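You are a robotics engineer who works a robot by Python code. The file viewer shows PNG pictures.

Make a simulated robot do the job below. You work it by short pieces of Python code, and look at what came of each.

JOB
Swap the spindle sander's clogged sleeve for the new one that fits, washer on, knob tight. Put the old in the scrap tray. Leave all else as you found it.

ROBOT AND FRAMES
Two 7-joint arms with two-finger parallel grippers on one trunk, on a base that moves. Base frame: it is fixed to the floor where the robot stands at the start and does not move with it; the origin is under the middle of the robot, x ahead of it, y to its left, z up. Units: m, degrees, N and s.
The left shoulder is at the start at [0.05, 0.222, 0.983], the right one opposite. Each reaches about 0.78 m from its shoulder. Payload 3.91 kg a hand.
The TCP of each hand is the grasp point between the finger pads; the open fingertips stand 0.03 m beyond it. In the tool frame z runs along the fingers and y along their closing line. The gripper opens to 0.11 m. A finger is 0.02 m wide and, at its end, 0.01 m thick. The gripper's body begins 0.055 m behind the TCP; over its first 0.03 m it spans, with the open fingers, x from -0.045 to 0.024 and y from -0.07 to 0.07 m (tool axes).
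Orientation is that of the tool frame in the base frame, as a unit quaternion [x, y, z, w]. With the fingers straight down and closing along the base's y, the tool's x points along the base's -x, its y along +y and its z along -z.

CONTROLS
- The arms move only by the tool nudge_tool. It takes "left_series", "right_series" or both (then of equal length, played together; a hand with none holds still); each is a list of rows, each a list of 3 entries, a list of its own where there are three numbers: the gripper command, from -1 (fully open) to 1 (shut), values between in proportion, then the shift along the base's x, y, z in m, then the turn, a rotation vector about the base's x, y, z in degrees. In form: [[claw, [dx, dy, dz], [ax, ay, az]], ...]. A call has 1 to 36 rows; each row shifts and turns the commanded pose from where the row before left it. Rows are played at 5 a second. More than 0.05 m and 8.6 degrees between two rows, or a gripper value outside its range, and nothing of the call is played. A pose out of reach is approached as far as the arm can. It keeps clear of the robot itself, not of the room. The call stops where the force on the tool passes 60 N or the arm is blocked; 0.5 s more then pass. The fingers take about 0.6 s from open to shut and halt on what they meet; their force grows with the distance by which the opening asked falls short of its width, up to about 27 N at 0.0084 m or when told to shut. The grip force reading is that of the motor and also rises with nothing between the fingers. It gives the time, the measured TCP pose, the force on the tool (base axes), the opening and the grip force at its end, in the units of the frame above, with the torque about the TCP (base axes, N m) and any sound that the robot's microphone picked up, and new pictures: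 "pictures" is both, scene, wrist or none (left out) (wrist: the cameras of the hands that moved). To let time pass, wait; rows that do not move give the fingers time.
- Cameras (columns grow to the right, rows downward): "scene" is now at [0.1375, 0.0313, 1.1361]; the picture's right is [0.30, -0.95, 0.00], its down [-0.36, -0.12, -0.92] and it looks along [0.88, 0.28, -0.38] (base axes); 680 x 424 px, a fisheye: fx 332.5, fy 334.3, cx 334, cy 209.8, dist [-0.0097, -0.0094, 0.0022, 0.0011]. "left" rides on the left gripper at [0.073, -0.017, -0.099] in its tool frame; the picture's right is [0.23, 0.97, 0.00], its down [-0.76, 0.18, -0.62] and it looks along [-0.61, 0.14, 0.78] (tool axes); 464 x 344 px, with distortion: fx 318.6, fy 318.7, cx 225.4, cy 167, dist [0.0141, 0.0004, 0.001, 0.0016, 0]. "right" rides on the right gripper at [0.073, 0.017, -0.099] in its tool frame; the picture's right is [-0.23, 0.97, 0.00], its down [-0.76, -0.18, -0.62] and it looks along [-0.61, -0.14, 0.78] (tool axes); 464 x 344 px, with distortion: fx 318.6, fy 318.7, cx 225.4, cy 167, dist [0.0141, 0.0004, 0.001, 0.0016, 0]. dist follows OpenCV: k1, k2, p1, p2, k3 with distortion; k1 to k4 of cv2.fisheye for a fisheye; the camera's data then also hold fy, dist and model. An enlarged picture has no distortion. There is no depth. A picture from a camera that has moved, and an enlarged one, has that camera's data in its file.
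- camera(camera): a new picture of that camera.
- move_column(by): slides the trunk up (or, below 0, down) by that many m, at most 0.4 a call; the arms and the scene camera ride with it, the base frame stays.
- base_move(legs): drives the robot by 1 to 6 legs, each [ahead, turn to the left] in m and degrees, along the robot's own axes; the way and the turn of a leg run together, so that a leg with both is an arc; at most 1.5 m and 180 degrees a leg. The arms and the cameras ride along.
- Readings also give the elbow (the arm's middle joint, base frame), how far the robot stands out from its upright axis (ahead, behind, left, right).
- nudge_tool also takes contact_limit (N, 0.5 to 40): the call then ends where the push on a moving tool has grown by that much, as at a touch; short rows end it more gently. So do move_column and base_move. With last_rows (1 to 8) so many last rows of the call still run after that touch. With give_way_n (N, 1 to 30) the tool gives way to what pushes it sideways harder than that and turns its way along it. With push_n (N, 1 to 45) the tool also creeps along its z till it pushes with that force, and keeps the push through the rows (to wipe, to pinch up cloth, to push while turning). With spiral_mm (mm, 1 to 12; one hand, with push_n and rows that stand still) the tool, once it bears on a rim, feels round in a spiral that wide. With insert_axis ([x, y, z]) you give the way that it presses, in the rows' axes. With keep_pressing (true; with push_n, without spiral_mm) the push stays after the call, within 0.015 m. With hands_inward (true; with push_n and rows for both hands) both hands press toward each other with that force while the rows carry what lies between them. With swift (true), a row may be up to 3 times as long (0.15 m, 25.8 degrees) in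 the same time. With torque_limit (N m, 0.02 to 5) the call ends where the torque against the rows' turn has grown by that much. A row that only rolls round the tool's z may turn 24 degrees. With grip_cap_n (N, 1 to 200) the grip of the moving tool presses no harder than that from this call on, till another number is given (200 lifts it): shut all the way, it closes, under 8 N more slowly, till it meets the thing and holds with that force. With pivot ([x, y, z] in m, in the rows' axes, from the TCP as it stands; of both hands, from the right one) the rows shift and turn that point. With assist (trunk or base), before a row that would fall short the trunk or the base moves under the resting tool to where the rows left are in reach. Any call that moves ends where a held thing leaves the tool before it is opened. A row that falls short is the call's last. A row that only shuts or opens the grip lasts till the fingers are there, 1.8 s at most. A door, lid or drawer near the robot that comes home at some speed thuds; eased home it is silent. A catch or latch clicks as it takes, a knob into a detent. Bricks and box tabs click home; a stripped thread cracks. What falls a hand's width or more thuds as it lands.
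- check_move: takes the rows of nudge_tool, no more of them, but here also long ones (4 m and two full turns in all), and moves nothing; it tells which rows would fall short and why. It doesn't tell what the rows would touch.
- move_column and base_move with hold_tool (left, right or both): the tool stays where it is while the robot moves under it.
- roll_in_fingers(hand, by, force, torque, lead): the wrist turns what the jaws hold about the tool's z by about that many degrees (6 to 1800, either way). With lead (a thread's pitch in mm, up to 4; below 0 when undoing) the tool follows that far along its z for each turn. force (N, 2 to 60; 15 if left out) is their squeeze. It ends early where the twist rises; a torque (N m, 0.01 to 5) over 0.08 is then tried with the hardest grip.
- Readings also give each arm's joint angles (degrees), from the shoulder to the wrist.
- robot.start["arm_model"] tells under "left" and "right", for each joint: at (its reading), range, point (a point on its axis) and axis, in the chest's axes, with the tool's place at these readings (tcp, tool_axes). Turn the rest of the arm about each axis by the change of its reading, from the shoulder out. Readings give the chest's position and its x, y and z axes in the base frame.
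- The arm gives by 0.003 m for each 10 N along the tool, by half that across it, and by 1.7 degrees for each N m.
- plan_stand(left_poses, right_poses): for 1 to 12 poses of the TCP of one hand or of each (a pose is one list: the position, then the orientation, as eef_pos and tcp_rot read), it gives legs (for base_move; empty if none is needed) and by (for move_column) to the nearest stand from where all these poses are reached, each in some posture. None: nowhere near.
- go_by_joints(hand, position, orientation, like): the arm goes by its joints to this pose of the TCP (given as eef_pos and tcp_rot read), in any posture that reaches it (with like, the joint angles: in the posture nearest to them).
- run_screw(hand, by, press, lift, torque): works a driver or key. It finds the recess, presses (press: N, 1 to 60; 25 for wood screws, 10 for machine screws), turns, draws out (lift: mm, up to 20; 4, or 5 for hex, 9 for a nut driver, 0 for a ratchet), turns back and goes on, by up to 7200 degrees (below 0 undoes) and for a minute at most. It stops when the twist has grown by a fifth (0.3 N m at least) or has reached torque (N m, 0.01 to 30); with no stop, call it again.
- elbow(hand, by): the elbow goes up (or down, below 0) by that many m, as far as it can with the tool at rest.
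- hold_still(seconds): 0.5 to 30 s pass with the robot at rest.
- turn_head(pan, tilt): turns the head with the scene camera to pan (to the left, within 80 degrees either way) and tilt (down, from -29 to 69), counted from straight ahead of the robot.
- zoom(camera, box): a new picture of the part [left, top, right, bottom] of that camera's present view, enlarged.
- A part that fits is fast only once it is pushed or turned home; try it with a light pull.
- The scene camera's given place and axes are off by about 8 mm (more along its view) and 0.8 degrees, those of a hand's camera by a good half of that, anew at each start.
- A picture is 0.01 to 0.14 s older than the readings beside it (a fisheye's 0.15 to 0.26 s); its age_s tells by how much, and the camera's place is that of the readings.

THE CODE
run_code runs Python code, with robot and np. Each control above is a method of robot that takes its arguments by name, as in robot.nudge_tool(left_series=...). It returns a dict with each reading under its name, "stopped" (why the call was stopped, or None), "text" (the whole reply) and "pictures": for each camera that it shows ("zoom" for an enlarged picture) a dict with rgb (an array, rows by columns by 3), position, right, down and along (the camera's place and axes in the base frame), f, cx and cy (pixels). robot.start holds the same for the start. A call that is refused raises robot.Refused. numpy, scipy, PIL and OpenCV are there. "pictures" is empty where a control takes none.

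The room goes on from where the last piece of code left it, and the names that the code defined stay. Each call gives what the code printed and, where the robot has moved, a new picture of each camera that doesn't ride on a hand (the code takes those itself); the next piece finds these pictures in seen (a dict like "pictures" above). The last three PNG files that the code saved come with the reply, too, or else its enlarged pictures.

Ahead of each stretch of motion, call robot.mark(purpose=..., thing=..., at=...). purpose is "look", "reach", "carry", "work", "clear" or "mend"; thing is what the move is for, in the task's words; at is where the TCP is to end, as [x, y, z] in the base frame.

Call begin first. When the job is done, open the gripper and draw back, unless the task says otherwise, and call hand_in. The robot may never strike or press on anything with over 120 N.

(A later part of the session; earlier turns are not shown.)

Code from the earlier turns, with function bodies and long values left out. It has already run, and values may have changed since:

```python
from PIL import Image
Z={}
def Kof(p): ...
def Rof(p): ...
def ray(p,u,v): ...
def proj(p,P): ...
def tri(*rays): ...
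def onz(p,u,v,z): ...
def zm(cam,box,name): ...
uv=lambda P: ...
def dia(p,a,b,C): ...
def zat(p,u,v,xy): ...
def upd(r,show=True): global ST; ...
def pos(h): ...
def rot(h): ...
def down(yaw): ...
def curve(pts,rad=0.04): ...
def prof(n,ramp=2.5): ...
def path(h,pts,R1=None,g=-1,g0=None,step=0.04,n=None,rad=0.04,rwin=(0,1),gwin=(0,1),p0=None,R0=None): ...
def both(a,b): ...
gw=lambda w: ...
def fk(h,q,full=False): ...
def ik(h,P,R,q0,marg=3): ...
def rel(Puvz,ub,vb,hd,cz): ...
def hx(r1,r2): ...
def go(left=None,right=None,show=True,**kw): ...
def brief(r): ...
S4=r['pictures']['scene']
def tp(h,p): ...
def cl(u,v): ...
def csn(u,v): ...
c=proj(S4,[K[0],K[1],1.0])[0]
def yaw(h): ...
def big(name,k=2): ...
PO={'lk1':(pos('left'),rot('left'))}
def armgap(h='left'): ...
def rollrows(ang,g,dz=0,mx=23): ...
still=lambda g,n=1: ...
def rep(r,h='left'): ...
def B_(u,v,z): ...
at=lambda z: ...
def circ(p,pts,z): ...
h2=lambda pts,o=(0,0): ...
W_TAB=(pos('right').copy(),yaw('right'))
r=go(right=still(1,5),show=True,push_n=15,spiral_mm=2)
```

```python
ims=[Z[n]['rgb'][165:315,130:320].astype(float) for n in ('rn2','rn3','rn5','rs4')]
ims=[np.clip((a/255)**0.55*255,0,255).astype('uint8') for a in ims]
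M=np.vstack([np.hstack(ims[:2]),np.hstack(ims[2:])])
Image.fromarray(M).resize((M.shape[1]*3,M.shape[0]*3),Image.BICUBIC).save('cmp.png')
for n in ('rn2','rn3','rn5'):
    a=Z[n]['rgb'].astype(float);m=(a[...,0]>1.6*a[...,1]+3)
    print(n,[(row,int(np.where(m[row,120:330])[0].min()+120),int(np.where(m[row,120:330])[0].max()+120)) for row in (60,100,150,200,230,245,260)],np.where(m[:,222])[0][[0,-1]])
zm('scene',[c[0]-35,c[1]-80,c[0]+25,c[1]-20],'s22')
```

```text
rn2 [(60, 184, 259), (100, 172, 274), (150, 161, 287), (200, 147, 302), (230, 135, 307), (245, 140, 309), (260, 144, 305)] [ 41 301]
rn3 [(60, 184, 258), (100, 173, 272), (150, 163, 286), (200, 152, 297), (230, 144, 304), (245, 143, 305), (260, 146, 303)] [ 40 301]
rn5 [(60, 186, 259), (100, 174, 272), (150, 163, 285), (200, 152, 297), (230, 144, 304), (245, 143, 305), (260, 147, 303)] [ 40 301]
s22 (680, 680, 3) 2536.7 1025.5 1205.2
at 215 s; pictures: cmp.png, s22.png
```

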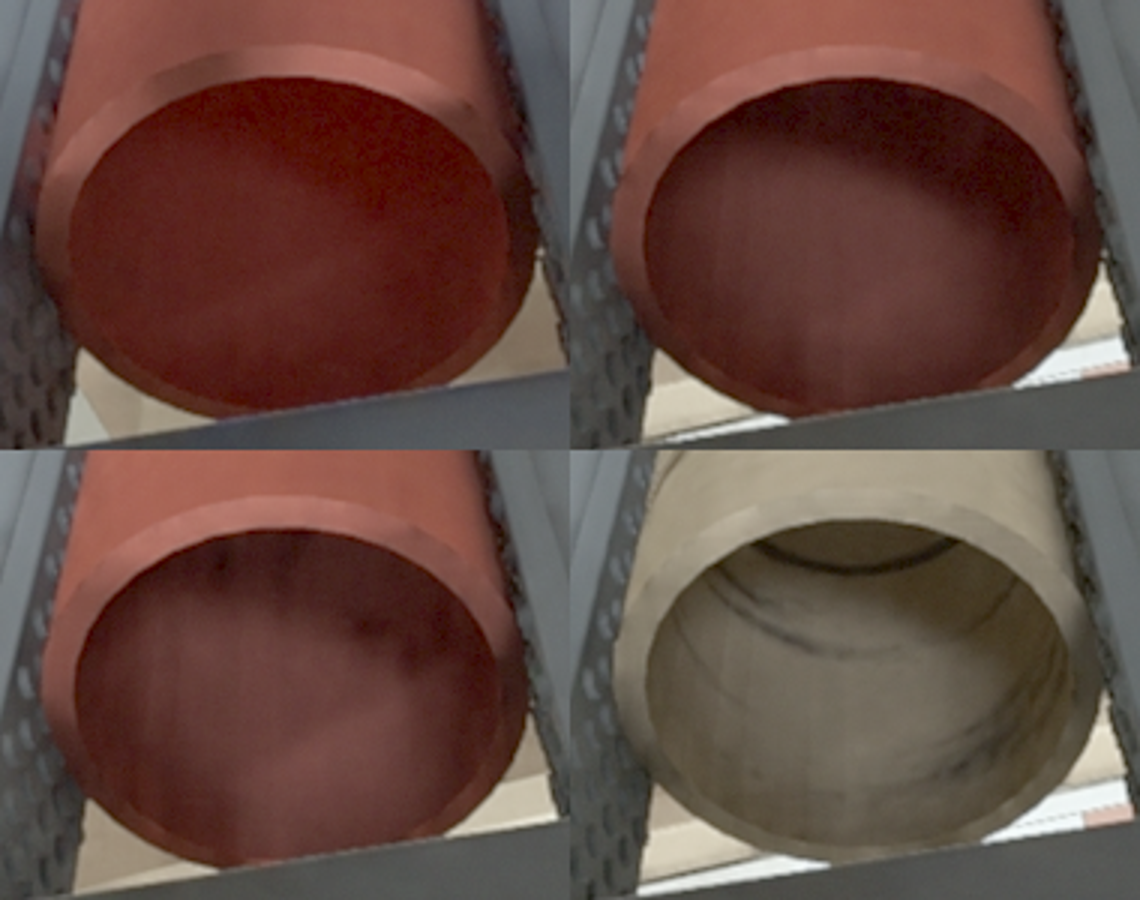

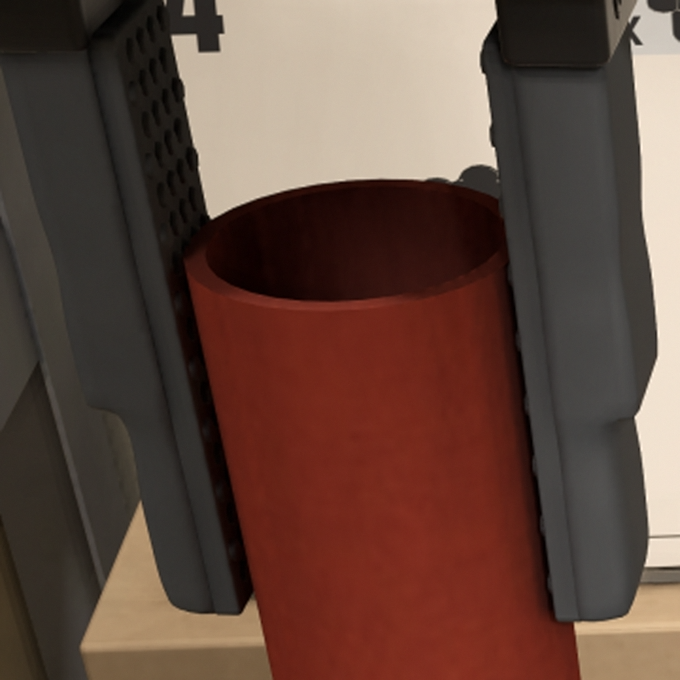

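```python
robot.mark(purpose='mend',thing='new sleeve',at=at(0.957).tolist())
rv=np.degrees((down(10)*rot('right').inv()).as_rotvec());d=np.array([0.6804,0.2153,1.0685])-pos('right');print(rv,d)
r=go(right=[[1,d.tolist(),rv.tolist()]]+still(1,4),show=False,grip_cap_n=8);rep(r,'right');print(r['right_grasp_force'])
zm('right',[130,0,340,260],'rn6')
robot.mark(purpose='work',thing='new sleeve',at=at(0.957).tolist())
r=go(right=[[1,[0,0,-0.002],[0,0,0]]]*4+[[1,[0,0,-0.004],[0,0,0]]]*4+still(1,2),show=False,contact_limit=7);rep(r,'right')
zm('right',[130,0,340,260],'rn7');big('rn7')
```

```text
[-0.40666671 -0.61069862  1.05317269] [-0.0016  0.0022  0.002 ]
None pos [0.6799 0.2151 1.0653] yaw 10.7 F [-0.81, -0.08, 3.18] T [-0.04, 0.09, -0.02] w 0.0423 elb 1.2228 {'cam': 0.115, 'post': 0.105} []
9.8
rn6 (348, 464, 3) 427.5 219.3 223.4
stopped in row 4 (right hand): the force on the tool changed by as much as was asked; the commanded pose now lies on the row's line, as far along as the tool got pos [0.6814 0.2163 1.0665] yaw 10.7 F [0.3, -0.6, 0.1] T [-0.01, 0.02, 0.0] w 0.0424 elb 1.2228 {'cam': 0.114, 'post': 0.104} []
rn7 (348, 464, 3) 427.5 219.3 223.4
at 217 s; pictures: scene, rn6.png, rn7.png
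```

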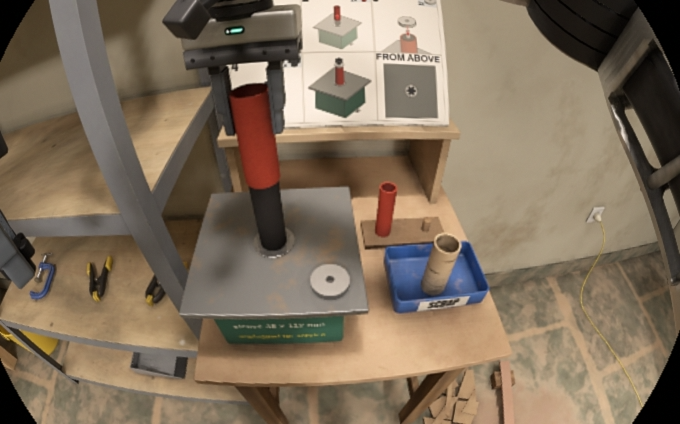

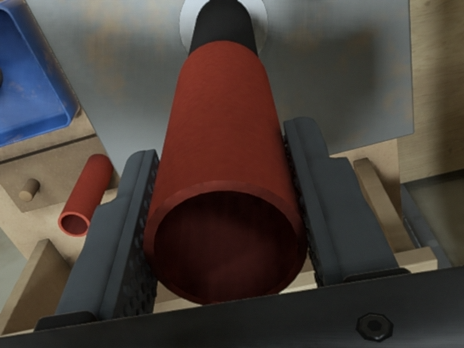

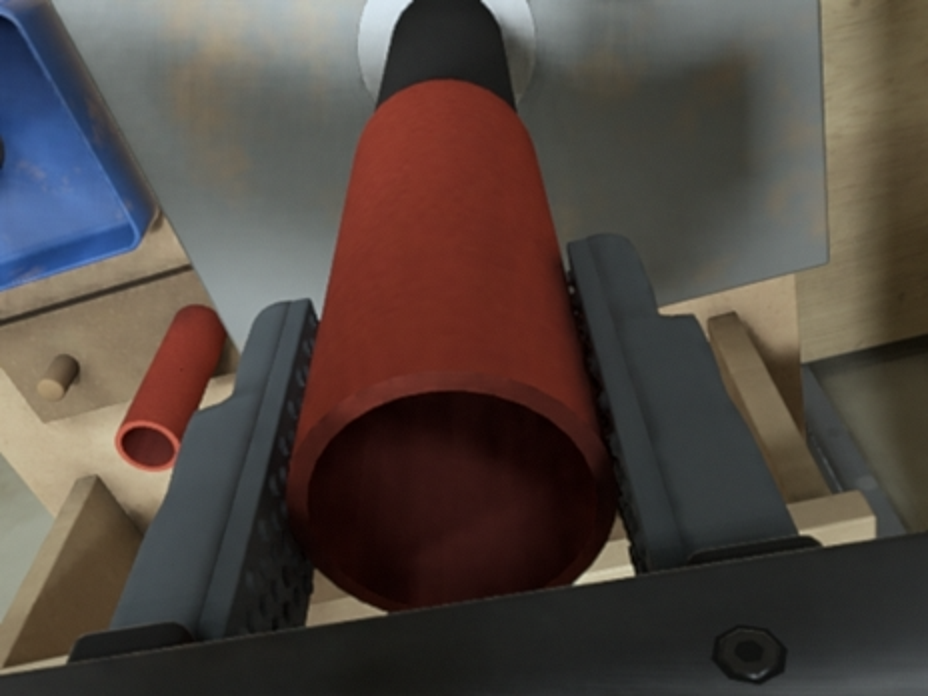

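```python
from scipy.ndimage import map_coordinates,gaussian_filter
def edges(n,row,lo,hi):
    a=Z[n]['rgb'].astype(float);f=(a[...,0]-a[...,2])/(a.sum(2)+10);f=f[row-2:row+3].mean(0)
    mid=f[200:240].mean();out=[]
    for rg,sg in ((range(215,lo,-1),-1),(range(225,hi),1)):
        bg=f[rg[-1]];th=(mid+0.0)*0.55
        for x in rg:
            if f[x]<th: out.append(x-sg*(th-f[x])/(f[x-sg]-f[x]));break
    return np.round(out,1),round(out[1]-out[0],1) if len(out)==2 else None
for n in ('rs2','rs4','rn2','rn3','rn4','rn5','rn6','rn7'):
    print(n,[edges(n,row,130,320)[1] for row in (70,85,100,115,130)])
ims=[Z[n]['rgb'][165:315,130:320].astype(float) for n in ('rn2','rn5','rn6','rn7')]
ims=[np.clip((a/255)**0.55*255,0,255).astype('uint8') for a in ims]
M=np.vstack([np.hstack(ims[:2]),np.hstack(ims[2:])])
Image.fromarray(M).resize((M.shape[1]*3,M.shape[0]*3),Image.BICUBIC).save('cmp.png')
zm('scene',[c[0]-28,c[1]-20,c[0]+32,c[1]+40],'s23')
```

```text
rs2 [np.float64(85.7), np.float64(96.5), np.float64(106.9), np.float64(111.0), np.float64(116.6)]
rs4 [np.float64(86.6), np.float64(95.2), np.float64(107.0), np.float64(108.2), np.float64(114.3)]
rn2 [np.float64(87.5), np.float64(96.3), np.float64(104.9), np.float64(112.2), np.float64(118.8)]
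rn3 [np.float64(84.6), np.float64(92.8), np.float64(99.9), np.float64(106.5), np.float64(112.7)]
rn4 [np.float64(84.4), np.float64(92.8), np.float64(99.6), np.float64(106.6), np.float64(112.8)]
rn5 [np.float64(83.9), np.float64(92.2), np.float64(99.0), np.float64(106.0), np.float64(112.3)]
rn6 [np.float64(84.7), np.float64(93.0), np.float64(100.0), np.float64(106.9), np.float64(113.2)]
rn7 [np.float64(86.0), np.float64(94.0), np.float64(100.7), np.float64(107.5), np.float64(113.7)]
s23 (680, 680, 3) 2536.7 943.9 702.5
at 217 s; pictures: cmp.png, s23.png
```

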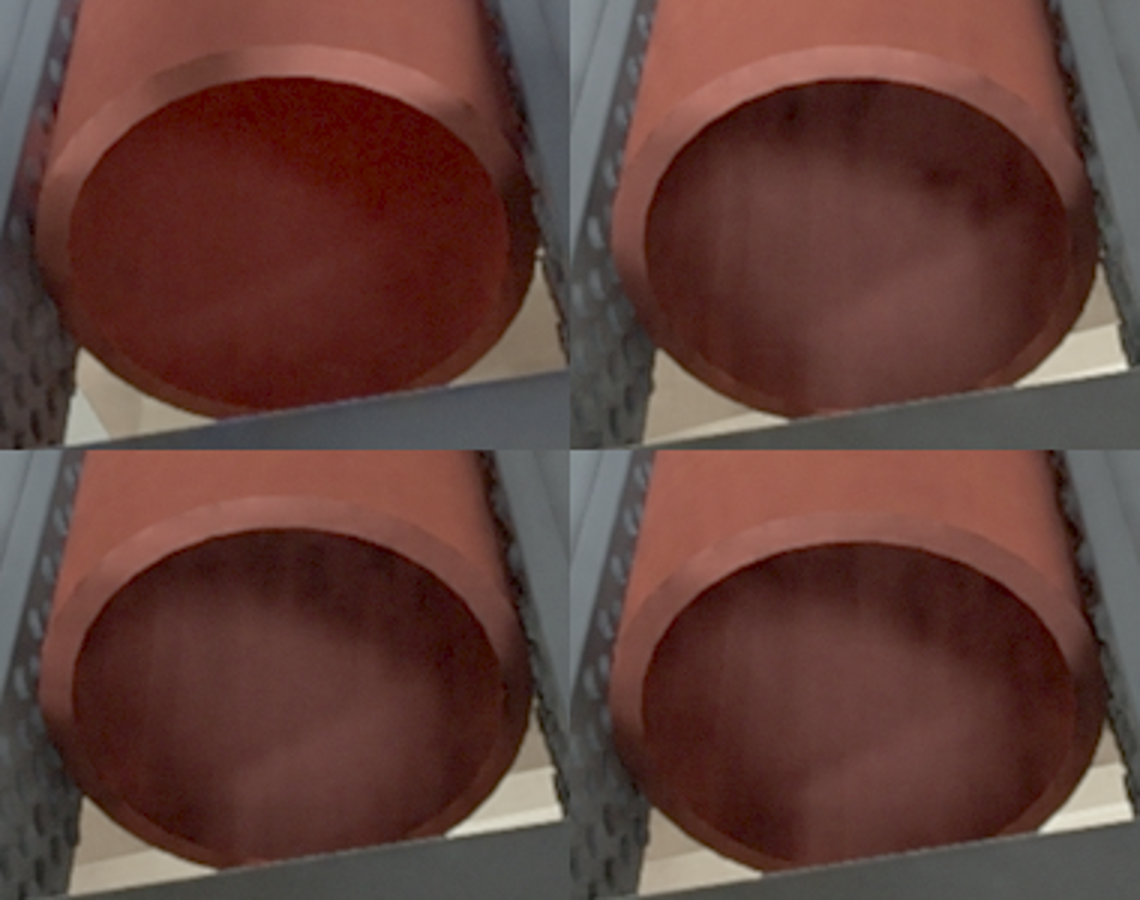

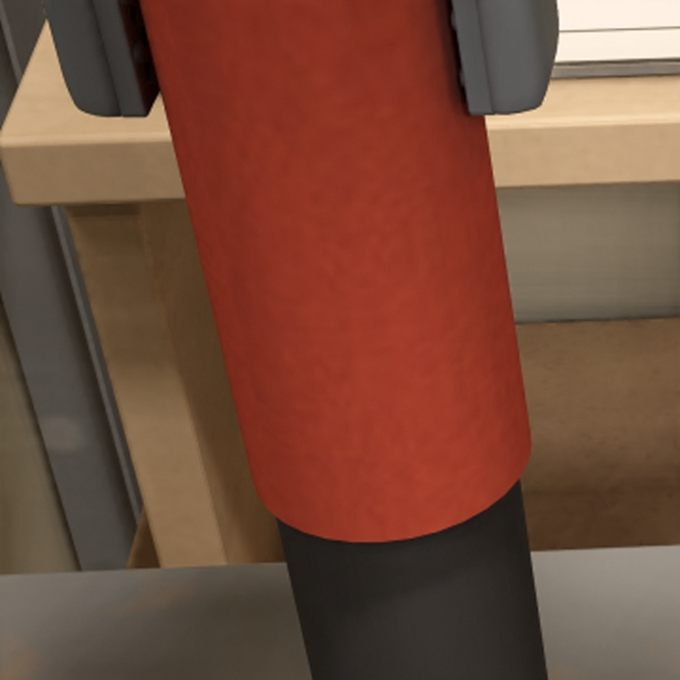

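```python
robot.mark(purpose='mend',thing='new sleeve',at=pos('right').tolist())
r=go(right=still(1,7),show=False,grip_cap_n=3);rep(r,'right');print(r['right_grasp_force'])
zm('right',[130,0,340,260],'rn8');big('rn8')
print([edges('rn8',row,130,320)[1] for row in (70,85,100,115,130)])
```

```text
None pos [0.6815 0.2164 1.0664] yaw 10.7 F [0.07, 0.24, -0.28] T [0.0, 0.0, -0.01] w 0.0429 elb 1.222 {'cam': 0.114, 'post': 0.104} []
3.7
rn8 (348, 464, 3) 427.5 219.3 223.4
[np.float64(86.6), np.float64(94.6), np.float64(101.4), np.float64(108.2), np.float64(114.3)]
at 219 s; pictures: scene, rn8.png
```

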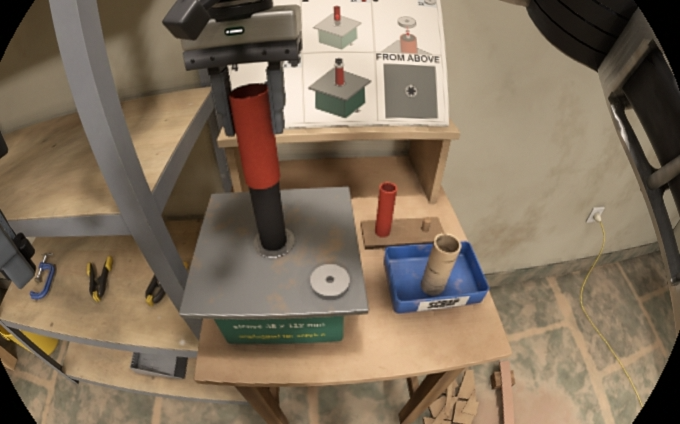

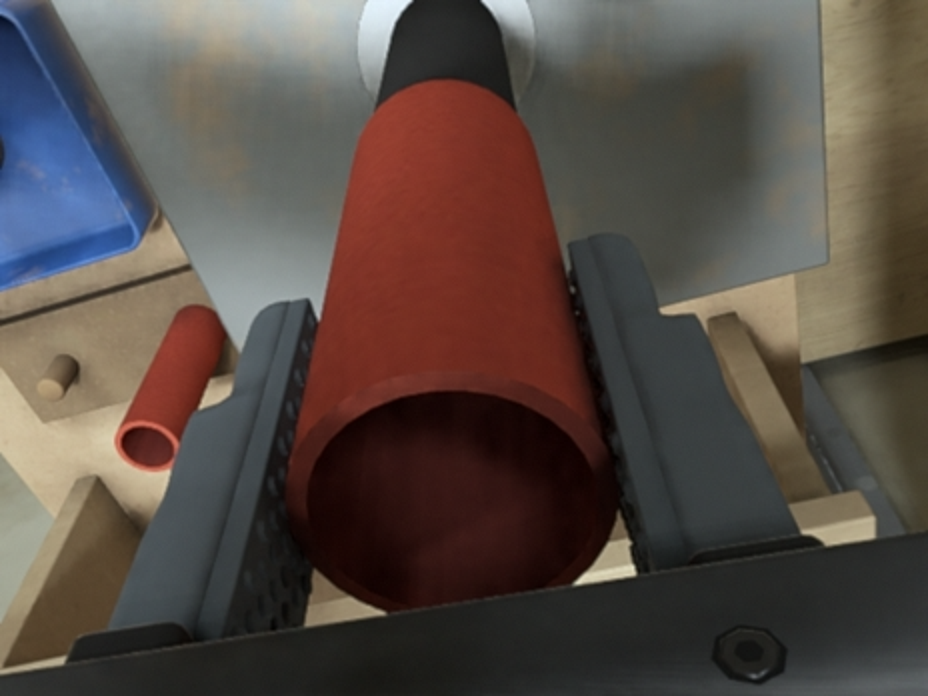

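```python
print(np.degrees((rot('right')*down(yaw('right')).inv()).as_rotvec()))
ay=np.array([-np.sin(np.radians(10)),np.cos(np.radians(10)),0])
robot.mark(purpose='work',thing='new sleeve',at=at(0.957).tolist())
rows=[[1,[-0.0016,-0.0006,0],(-1.0*ay).tolist()]]+[[1,[0,0,-0.001],[0,0,-2]]]*4+[[1,[0,0,-0.003],[0,0,-1]]]*5+still(1,2)
r=go(right=rows,show=False,contact_limit=4.5);rep(r,'right');print(r['right_grasp_force'])
zm('right',[130,0,340,260],'rn9');big('rn9')
```

```text
[-0.42427176 -0.38477329 -0.0012762 ]
None pos [0.6805 0.2147 1.0465] yaw -2.2 F [0.21, -0.38, 1.49] T [0.01, -0.01, 0.0] w 0.0429 elb 1.2203 {'cam': 0.118, 'post': 0.098} []
4.1
rn9 (348, 464, 3) 427.5 219.3 223.4
at 221 s; pictures: scene, rn9.png
```

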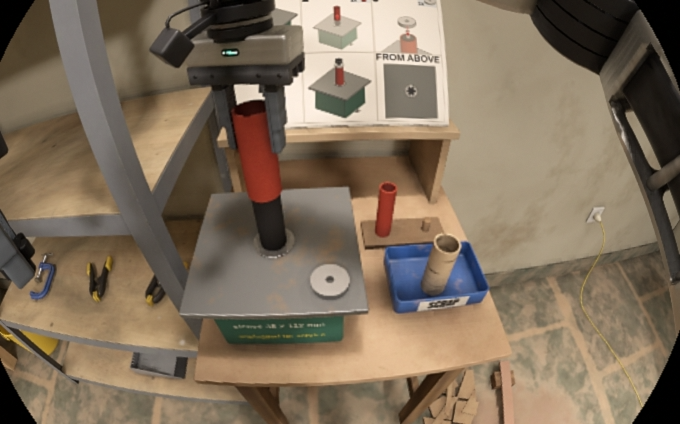

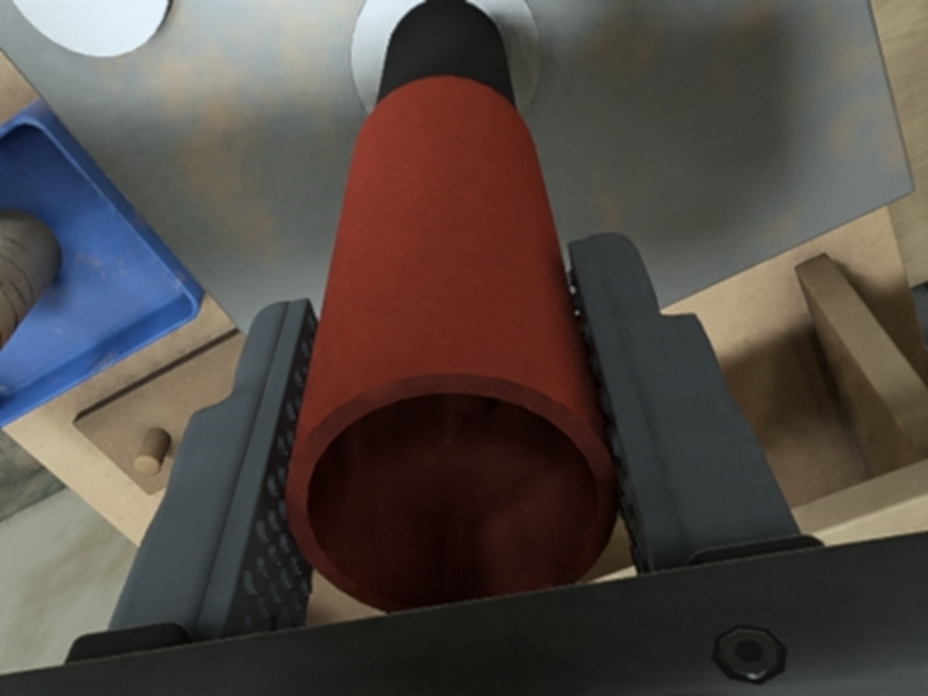

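```python
r=go(right=[[1,[0,0,-0.005],[0,0,0]]]*16+[[1,[0,0,-0.0025],[0,0,0]]]*7,show=False,contact_limit=5);rep(r,'right');print(r['right_grasp_force'])
zm('right',[130,0,340,260],'rn10');big('rn10')
c2=proj(S4,at(0.92))[0]
zm('scene',[c2[0]-60,c2[1]-60,c2[0]+60,c2[1]+60],'s24')
```

```text
stopped in row 23 (right hand): the force on the tool changed by as much as was asked; the commanded pose now lies on the row's line, as far along as the tool got pos [0.6802 0.214  0.9545] yaw -2.1 F [0.3, -3.6, -1.6] T [0.13, 0.02, -0.03] w 0.043 elb 1.1862 {'cam': 0.117, 'post': 0.089} []
3.7
rn10 (348, 464, 3) 427.5 219.3 223.4
s24 (680, 680, 3) 1753.5 725.3 363.4
at 227 s; pictures: scene, rn10.png, s24.png
```

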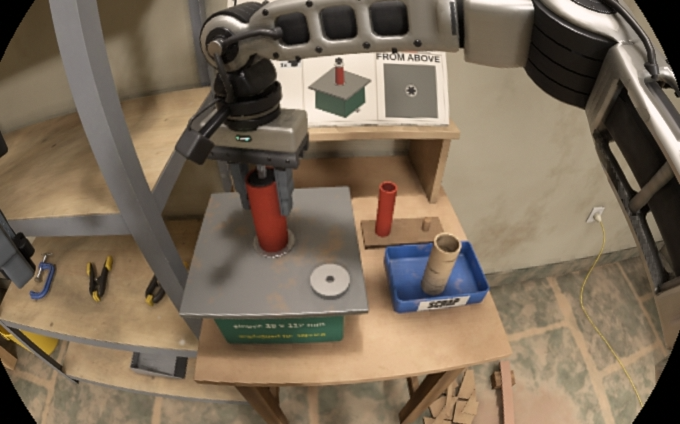

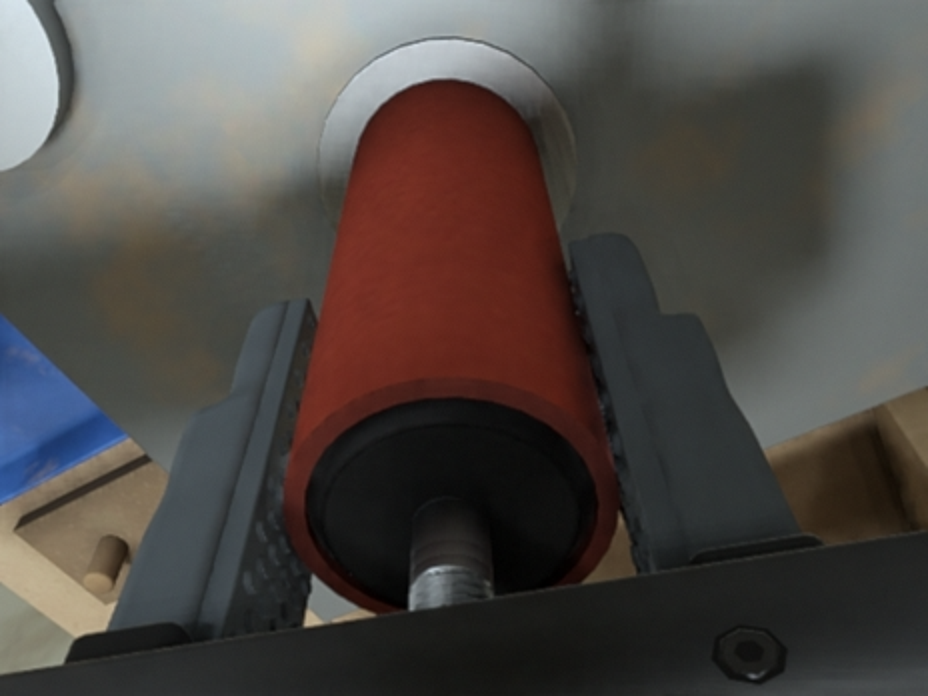

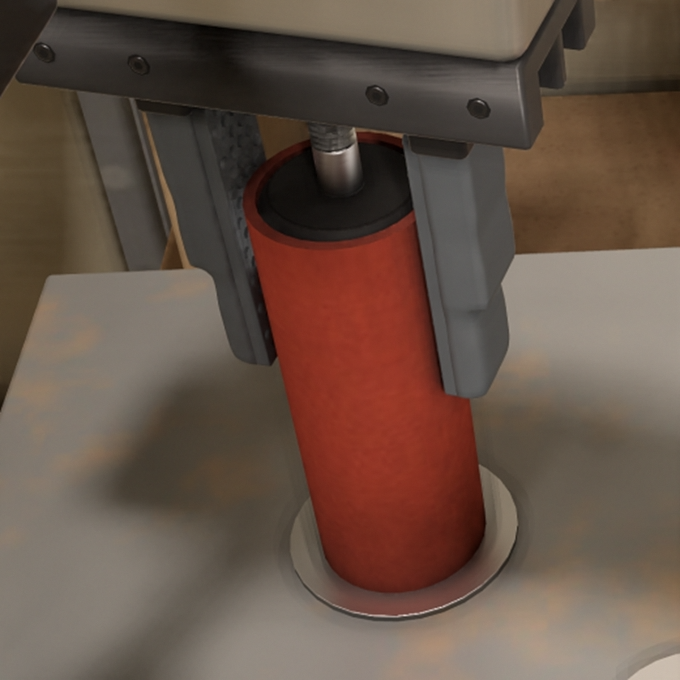

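```python
robot.mark(purpose='clear',thing='new sleeve',at=at(1.04).tolist())
r=go(right=still(gw(0.068),2),show=False,grip_cap_n=15)
Wp=W_TAB[0].copy();Wp[2]=0
robot.mark(purpose='reach',thing='washer',at=(Wp+[0,0,0.8925]).tolist())
p=pos('right')
rr=path('right',[[p[0],p[1],1.058],Wp+[0,0,1.058],Wp+[0,0,0.91]],R1=down(W_TAB[1]),g=gw(0.068),rad=[0.025,0.04],rwin=(0.1,0.62),step=0.04)
r=go(right=rr,show=False);rep(r,'right')
zm('right',[150,40,320,220],'rw4');big('rw4');PO['rw4']=(pos('right'),rot('right'))
```

```text
None pos [0.6263 0.1212 0.9109] yaw 49.7 F [-0.1, 0.1, 0.3] T [0.0, -0.01, 0.0] w 0.0677 elb 1.1593 {'cam': 0.116, 'post': 0.008} []
rw4 (348, 464, 3) 616.8 213.7 245.4
at 231 s; pictures: scene, rw4.png
```

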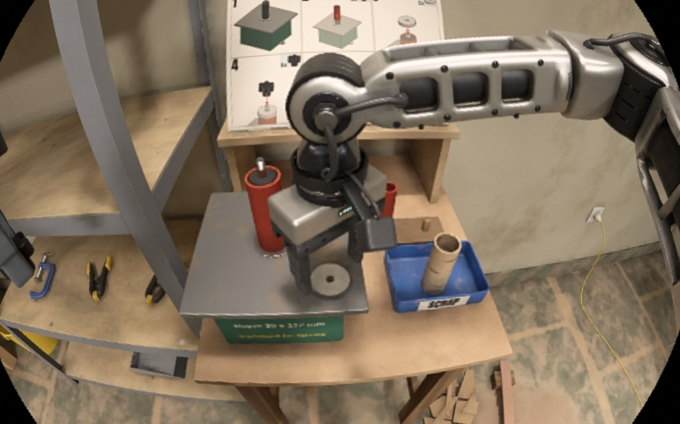

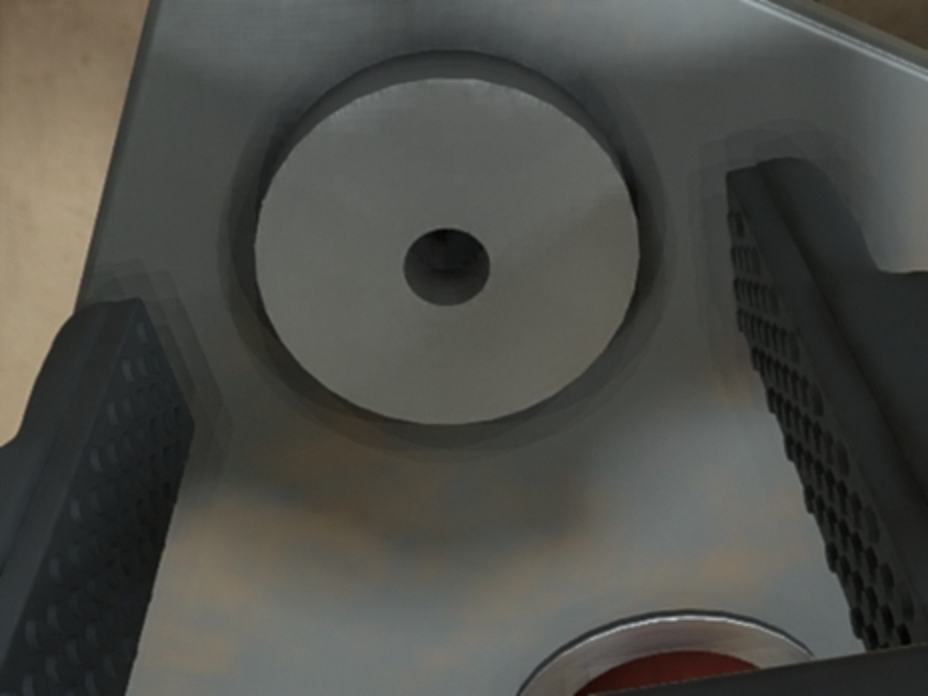

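```python
a=onz(Z['rw3'],*h2([(442,344)])[0],0.8705);b=onz(Z['rw4'],*h2([(446.5,267)])[0],0.8705);print(a,b)
tgt=W_TAB[0]+(b-a)*[1,1,0]*0.5;tgt[2]=0.8925
rr=path('right',[tgt],g=gw(0.060),g0=gw(0.068),n=4)+still(1,3)
r=go(right=rr,show=False,grip_cap_n=15);rep(r,'right')
zm('right',[150,40,320,220],'rw5');PO['rw5']=(pos('right'),rot('right'))
if r['stopped'] is None and r['right_grip_width']>0.045:
    robot.mark(purpose='carry',thing='washer',at=at(1.006).tolist())
    p=pos('right')
    rr=path('right',[[p[0],p[1],1.055],at(1.055),at(1.036)],R1=down(48),g=1,rad=[0.04,0.014],step=0.035)+still(1,2)
    r=go(right=rr,show=False);rep(r,'right')
    zm('scene',[c[0]-50,c[1]-50,c[0]+50,c[1]+50],'s25')
    zm('right',[150,40,320,220],'rw6');big('rw6');PO['rw6']=(pos('right'),rot('right'))
```

```text
[0.6216 0.1213 0.8705] [0.623  0.122  0.8705]
None pos [0.6243 0.1224 0.8912] yaw 49.6 F [-0.46, 0.68, -0.29] T [-0.01, 0.0, 0.04] w 0.047 elb 1.1491 {'cam': 0.117, 'post': 0.013} []
rw5 (348, 464, 3) 616.8 213.7 245.4
None pos [0.6796 0.215  1.0347] yaw 48.3 F [0.28, 0.35, -0.2] T [0.04, -0.02, -0.03] w 0.047 elb 1.1986 {'cam': 0.099, 'post': 0.098} []
s25 (680, 680, 3) 2015.9 850.1 706.0
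rw6 (348, 464, 3) 616.8 213.7 245.4
at 236 s; pictures: scene, rw5.png, s25.png, rw6.png
```

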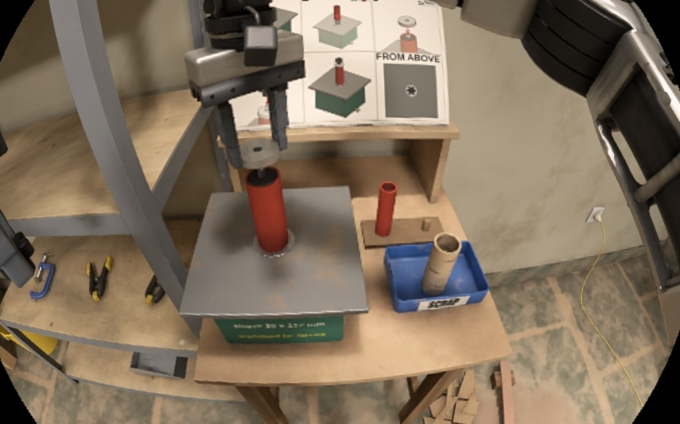

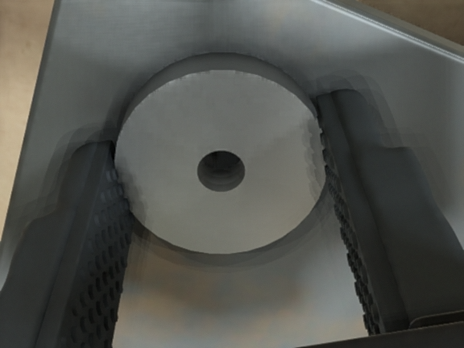

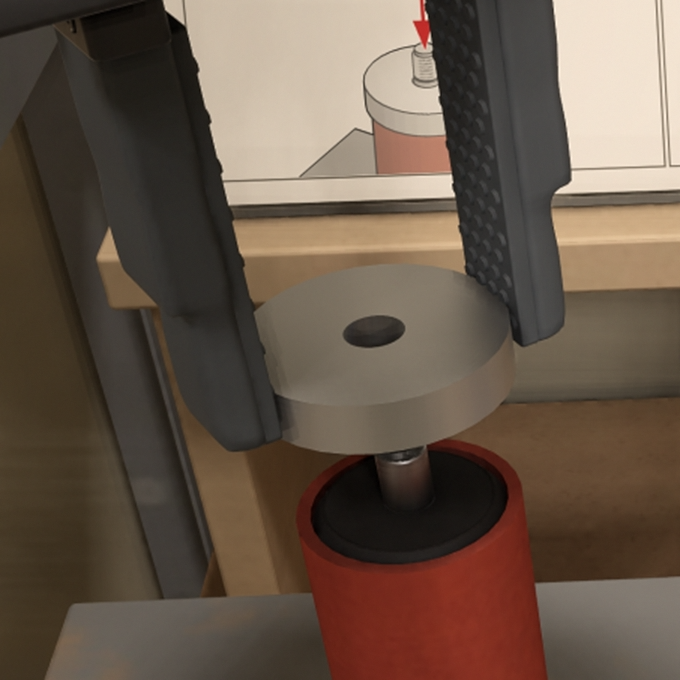

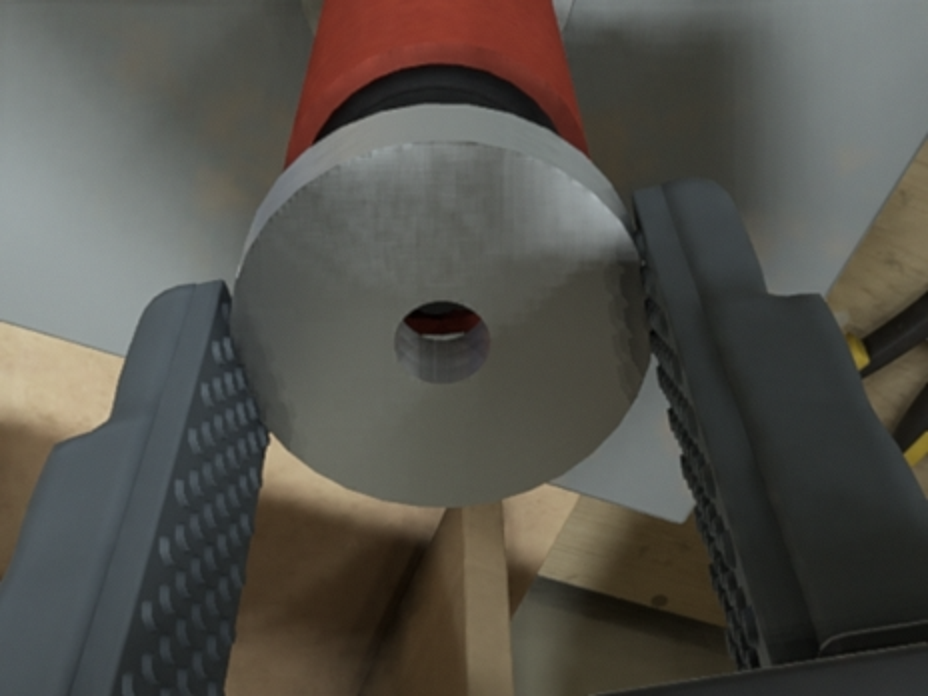

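```python
rw=Z['rw6'];zt=pos('right')[2]-0.0212
print('hole',onz(rw,*h2([(442,342)],(11,-5))[0],zt),'sleeve',circ(rw,h2([(445,65),(380,81),(510,82),(330,117),(556,125)],(11,-5)),0.9745))
robot.mark(purpose='work',thing='washer',at=at(1.006).tolist())
r=go(right=[[1,[0.001,-0.0002,-0.003],[0,0,0]]]+[[1,[0,0,-0.002],[0,0,0]]]*4+[[1,[0,0,-0.004],[0,0,0]]]*3+[[1,[0,0,-0.002],[0,0,0]]]*6,show=False,contact_limit=5);rep(r,'right')
zm('scene',[c[0]-50,c[1]-50,c[0]+50,c[1]+50],'s26')
zm('right',[150,40,320,220],'rw7');big('rw7')
```

```text
hole [0.6792 0.2142 1.0135] sleeve (array([0.6804, 0.2147]), 0.0379)
stopped in row 9 (right hand): the force on the tool changed by as much as was asked; the commanded pose now lies on the row's line, as far along as the tool got pos [0.6811 0.2141 1.0193] yaw 48.3 F [-2.2, -0.3, -0.5] T [-0.02, 0.11, 0.02] w 0.0469 elb 1.1875 {'cam': 0.1, 'post': 0.099} []
s26 (680, 680, 3) 2015.9 850.1 706.0
rw7 (348, 464, 3) 616.8 213.7 245.4
at 238 s; pictures: scene, s26.png, rw7.png
```

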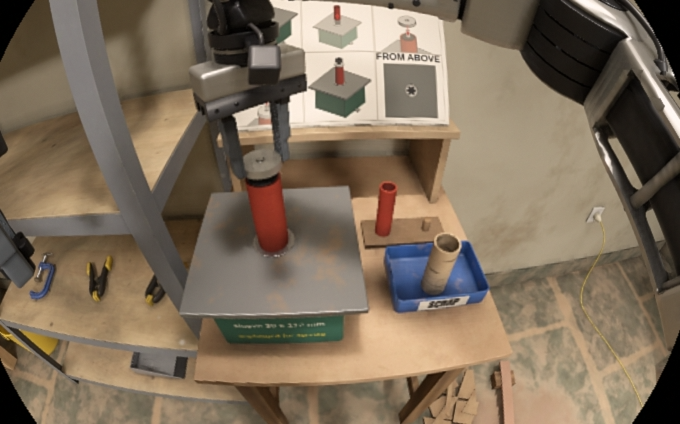

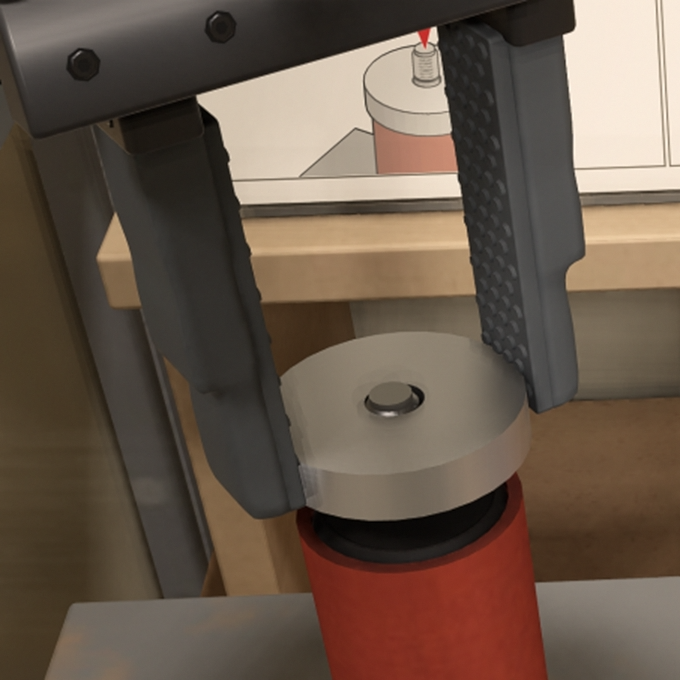

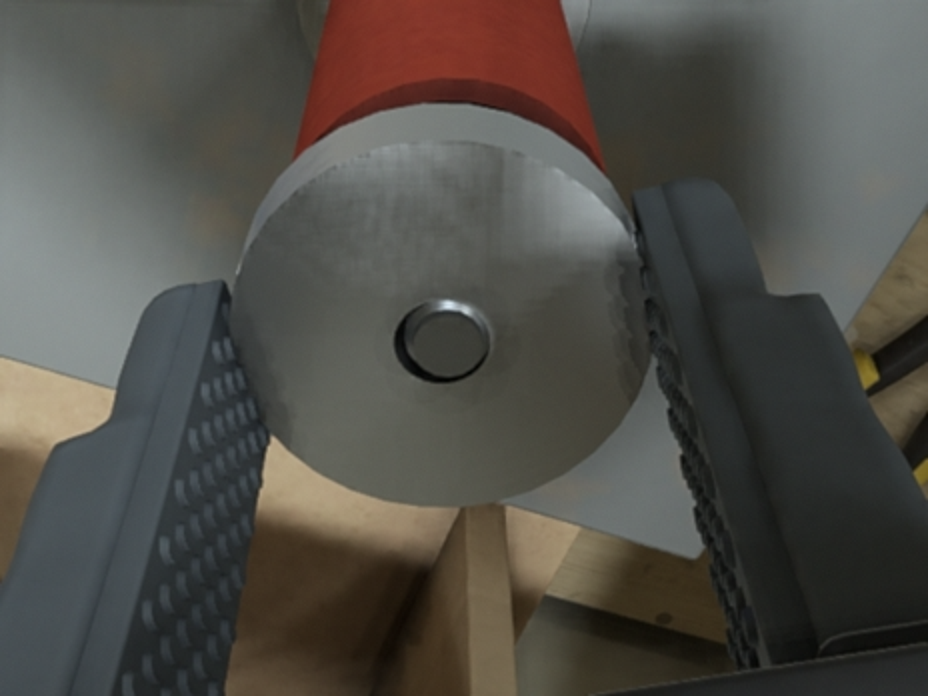

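```python
r=go(right=[[1,[-0.001,0.0001,-0.001],[0,0,0]]]+[[1,[0,0,-0.003],[0,0,0]]]*3+[[1,[0,0,-0.0015],[0,0,0]]]*6,show=False,contact_limit=6);rep(r,'right')
zm('scene',[c[0]-50,c[1]-50,c[0]+50,c[1]+50],'s27')
zm('left',[150,40,300,200],'lk8');big('lk8')
```

```text
stopped in row 3 (right hand): the force on the tool changed by as much as was asked; the commanded pose now lies on the row's line, as far along as the tool got pos [0.6809 0.2141 1.0191] yaw 48.2 F [0.3, -0.3, 0.2] T [-0.01, 0.0, -0.02] w 0.0469 elb 1.1885 {'cam': 0.1, 'post': 0.097} []
s27 (680, 680, 3) 2015.9 850.1 706.0
lk8 (348, 464, 3) 693.7 233.0 276.0
at 240 s; pictures: scene, s27.png, lk8.png
```

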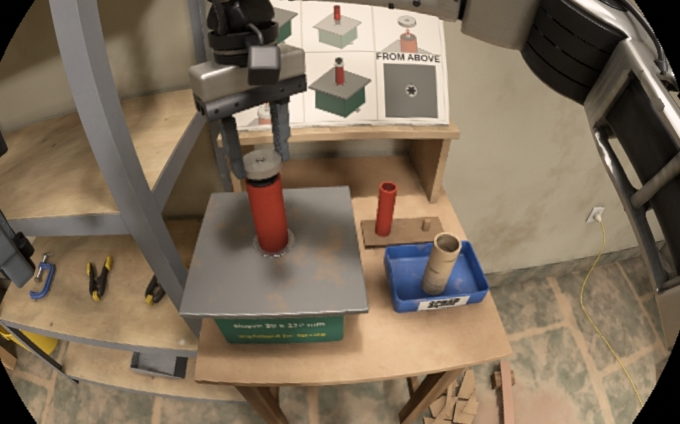

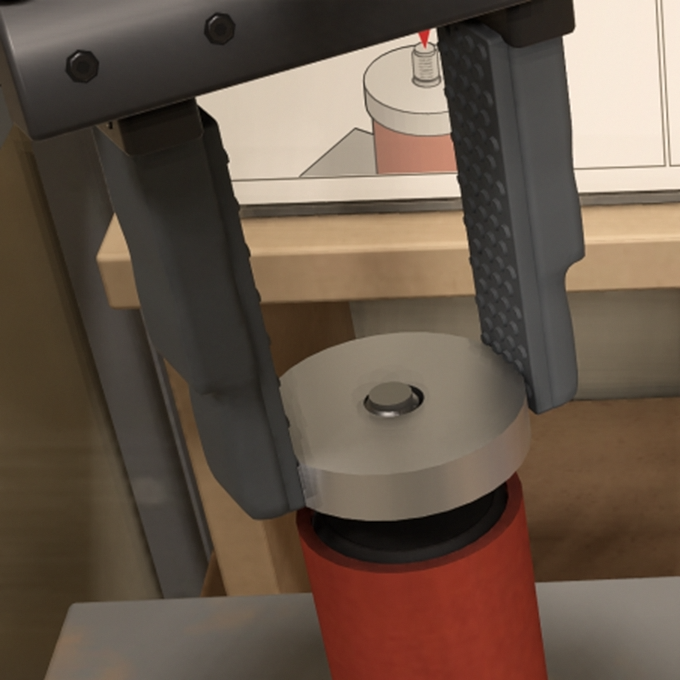

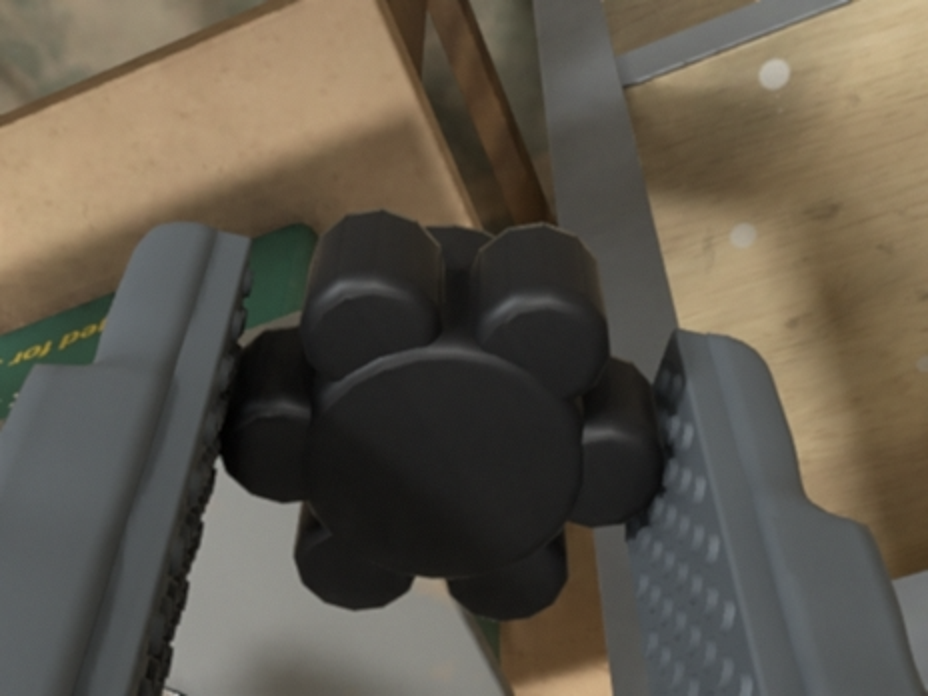

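```python
z=zm('right',[205,100,265,160],'rw8');big('rw8')
r=go(right=[[1,[-0.0006,0.0004,0.0003],[0,0,0]]]+[[1,[0,0,-0.001],[0,0,-2]]]*3+[[1,[0,0,-0.003],[0,0,-1]]]*2+[[1,[0,0,-0.0015],[0,0,0]]]*6,show=False,contact_limit=6);rep(r,'right')
zm('right',[205,100,265,160],'rw9');big('rw9')
zm('scene',[c[0]-50,c[1]-50,c[0]+50,c[1]+50],'s28')
```

```text
rw8 (348, 464, 3) 1847.9 176.3 388.5
stopped in row 12 (right hand): the force on the tool changed by as much as was asked; the commanded pose now lies on the row's line, as far along as the tool got pos [0.6799 0.2145 1.007 ] yaw 40.2 F [0.9, 0.3, 1.6] T [-0.02, 0.0, -0.03] w 0.0467 elb 1.1854 {'cam': 0.106, 'post': 0.095} []
rw9 (348, 464, 3) 1847.9 176.3 388.5
s28 (680, 680, 3) 2015.9 850.1 706.0
at 242 s; pictures: scene, rw8.png, rw9.png, s28.png
```

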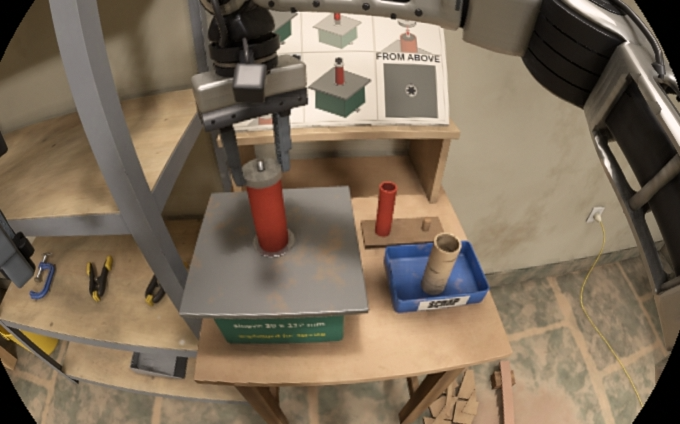

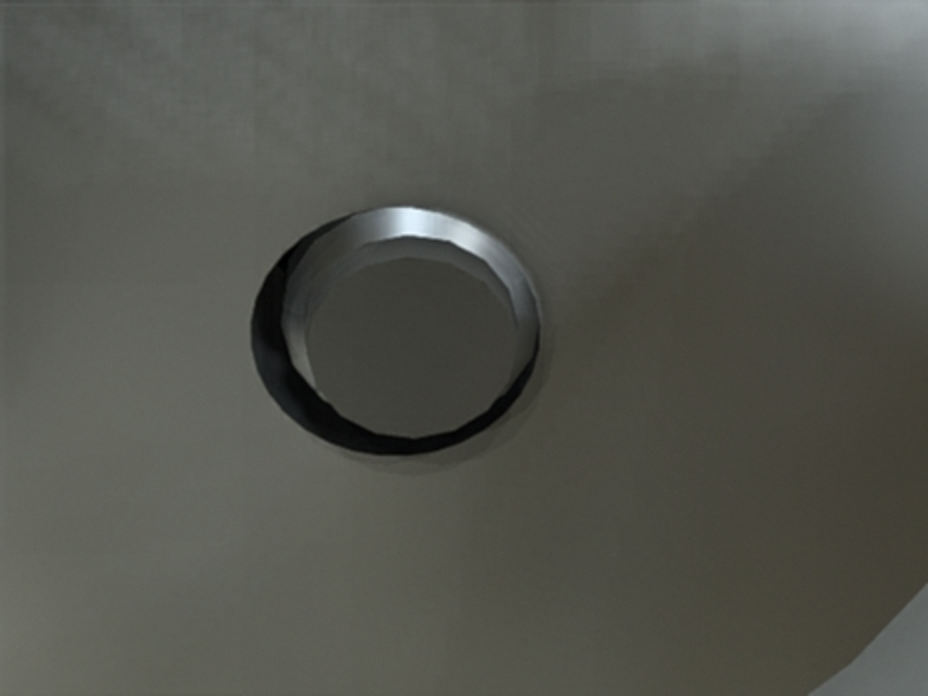

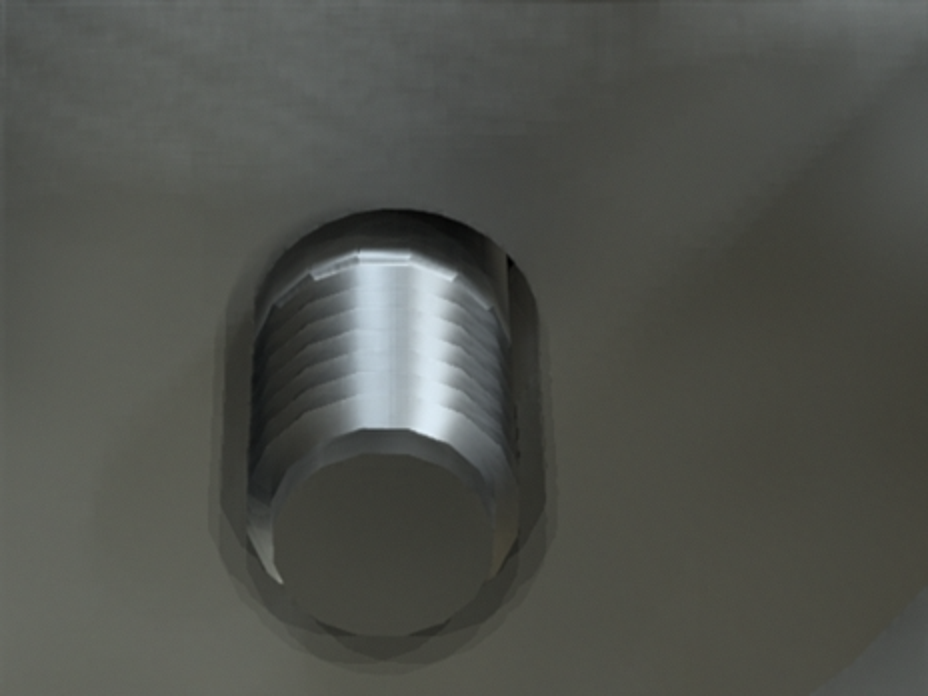

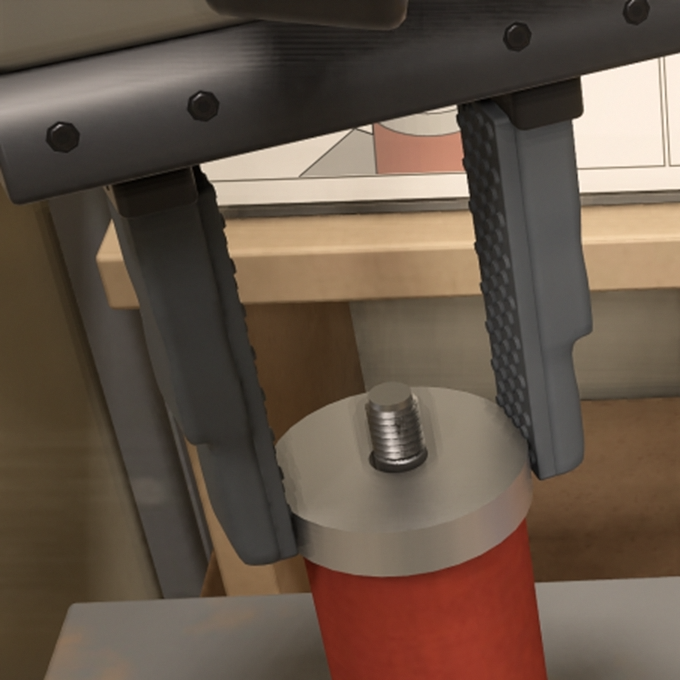

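```python
robot.mark(purpose='clear',thing='washer',at=[0.64,-0.09,1.10])
r=go(right=still(gw(0.068),2),show=False)
p=pos('right')
rr=path('right',[[p[0],p[1],1.075],[0.64,-0.09,1.10]],R1=down(15),g=gw(0.068),rad=0.035,rwin=(0.2,1))
l=path('left',[B_(0.55,0.04,1.08),at(1.075),at(1.052)],R1=down(62),g=1,rad=[0.07,0.018],step=0.04)+still(1,2)
d=5;l=still(1,d)+l;n=max(len(l),len(rr));rr=rr+still(rr[-1][0],n-len(rr));print(n)
PL=pos('left')+np.cumsum([x[1] for x in l],0);PR=pos('right')+np.cumsum([x[1] for x in rr],0);print('least gap',np.linalg.norm(PL-PR,axis=1).min())
robot.mark(purpose='carry',thing='knob',at=at(1.033).tolist())
r=go(left=l,right=rr,show=False,grip_cap_n=200)
if r:
    rep(r);rep(r,'right')
    zm('scene',[c[0]-50,c[1]-55,c[0]+50,c[1]+45],'s29')
    zm('left',[150,40,300,200],'lk9');big('lk9');PO['lk9']=(pos('left'),rot('left'))
```

```text
20
least gap 0.28057710515293294
None pos [0.6814 0.2139 1.051 ] yaw 62.1 F [0.27, -0.07, -1.03] T [0.02, 0.02, -0.01] w 0.0413 elb 1.2631 {'cam': 0.119, 'post': 0.085} []
None pos [ 0.6409 -0.0924  1.098 ] yaw 14.7 F [-0.26, -0.12, 0.18] T [-0.01, 0.02, -0.01] w 0.0675 elb 1.1948 {'cam': 0.105, 'post': 0.157} []
s29 (680, 680, 3) 2005.3 849.2 736.3
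lk9 (348, 464, 3) 693.7 233.0 276.0
at 247 s; pictures: scene, s29.png, lk9.png
```

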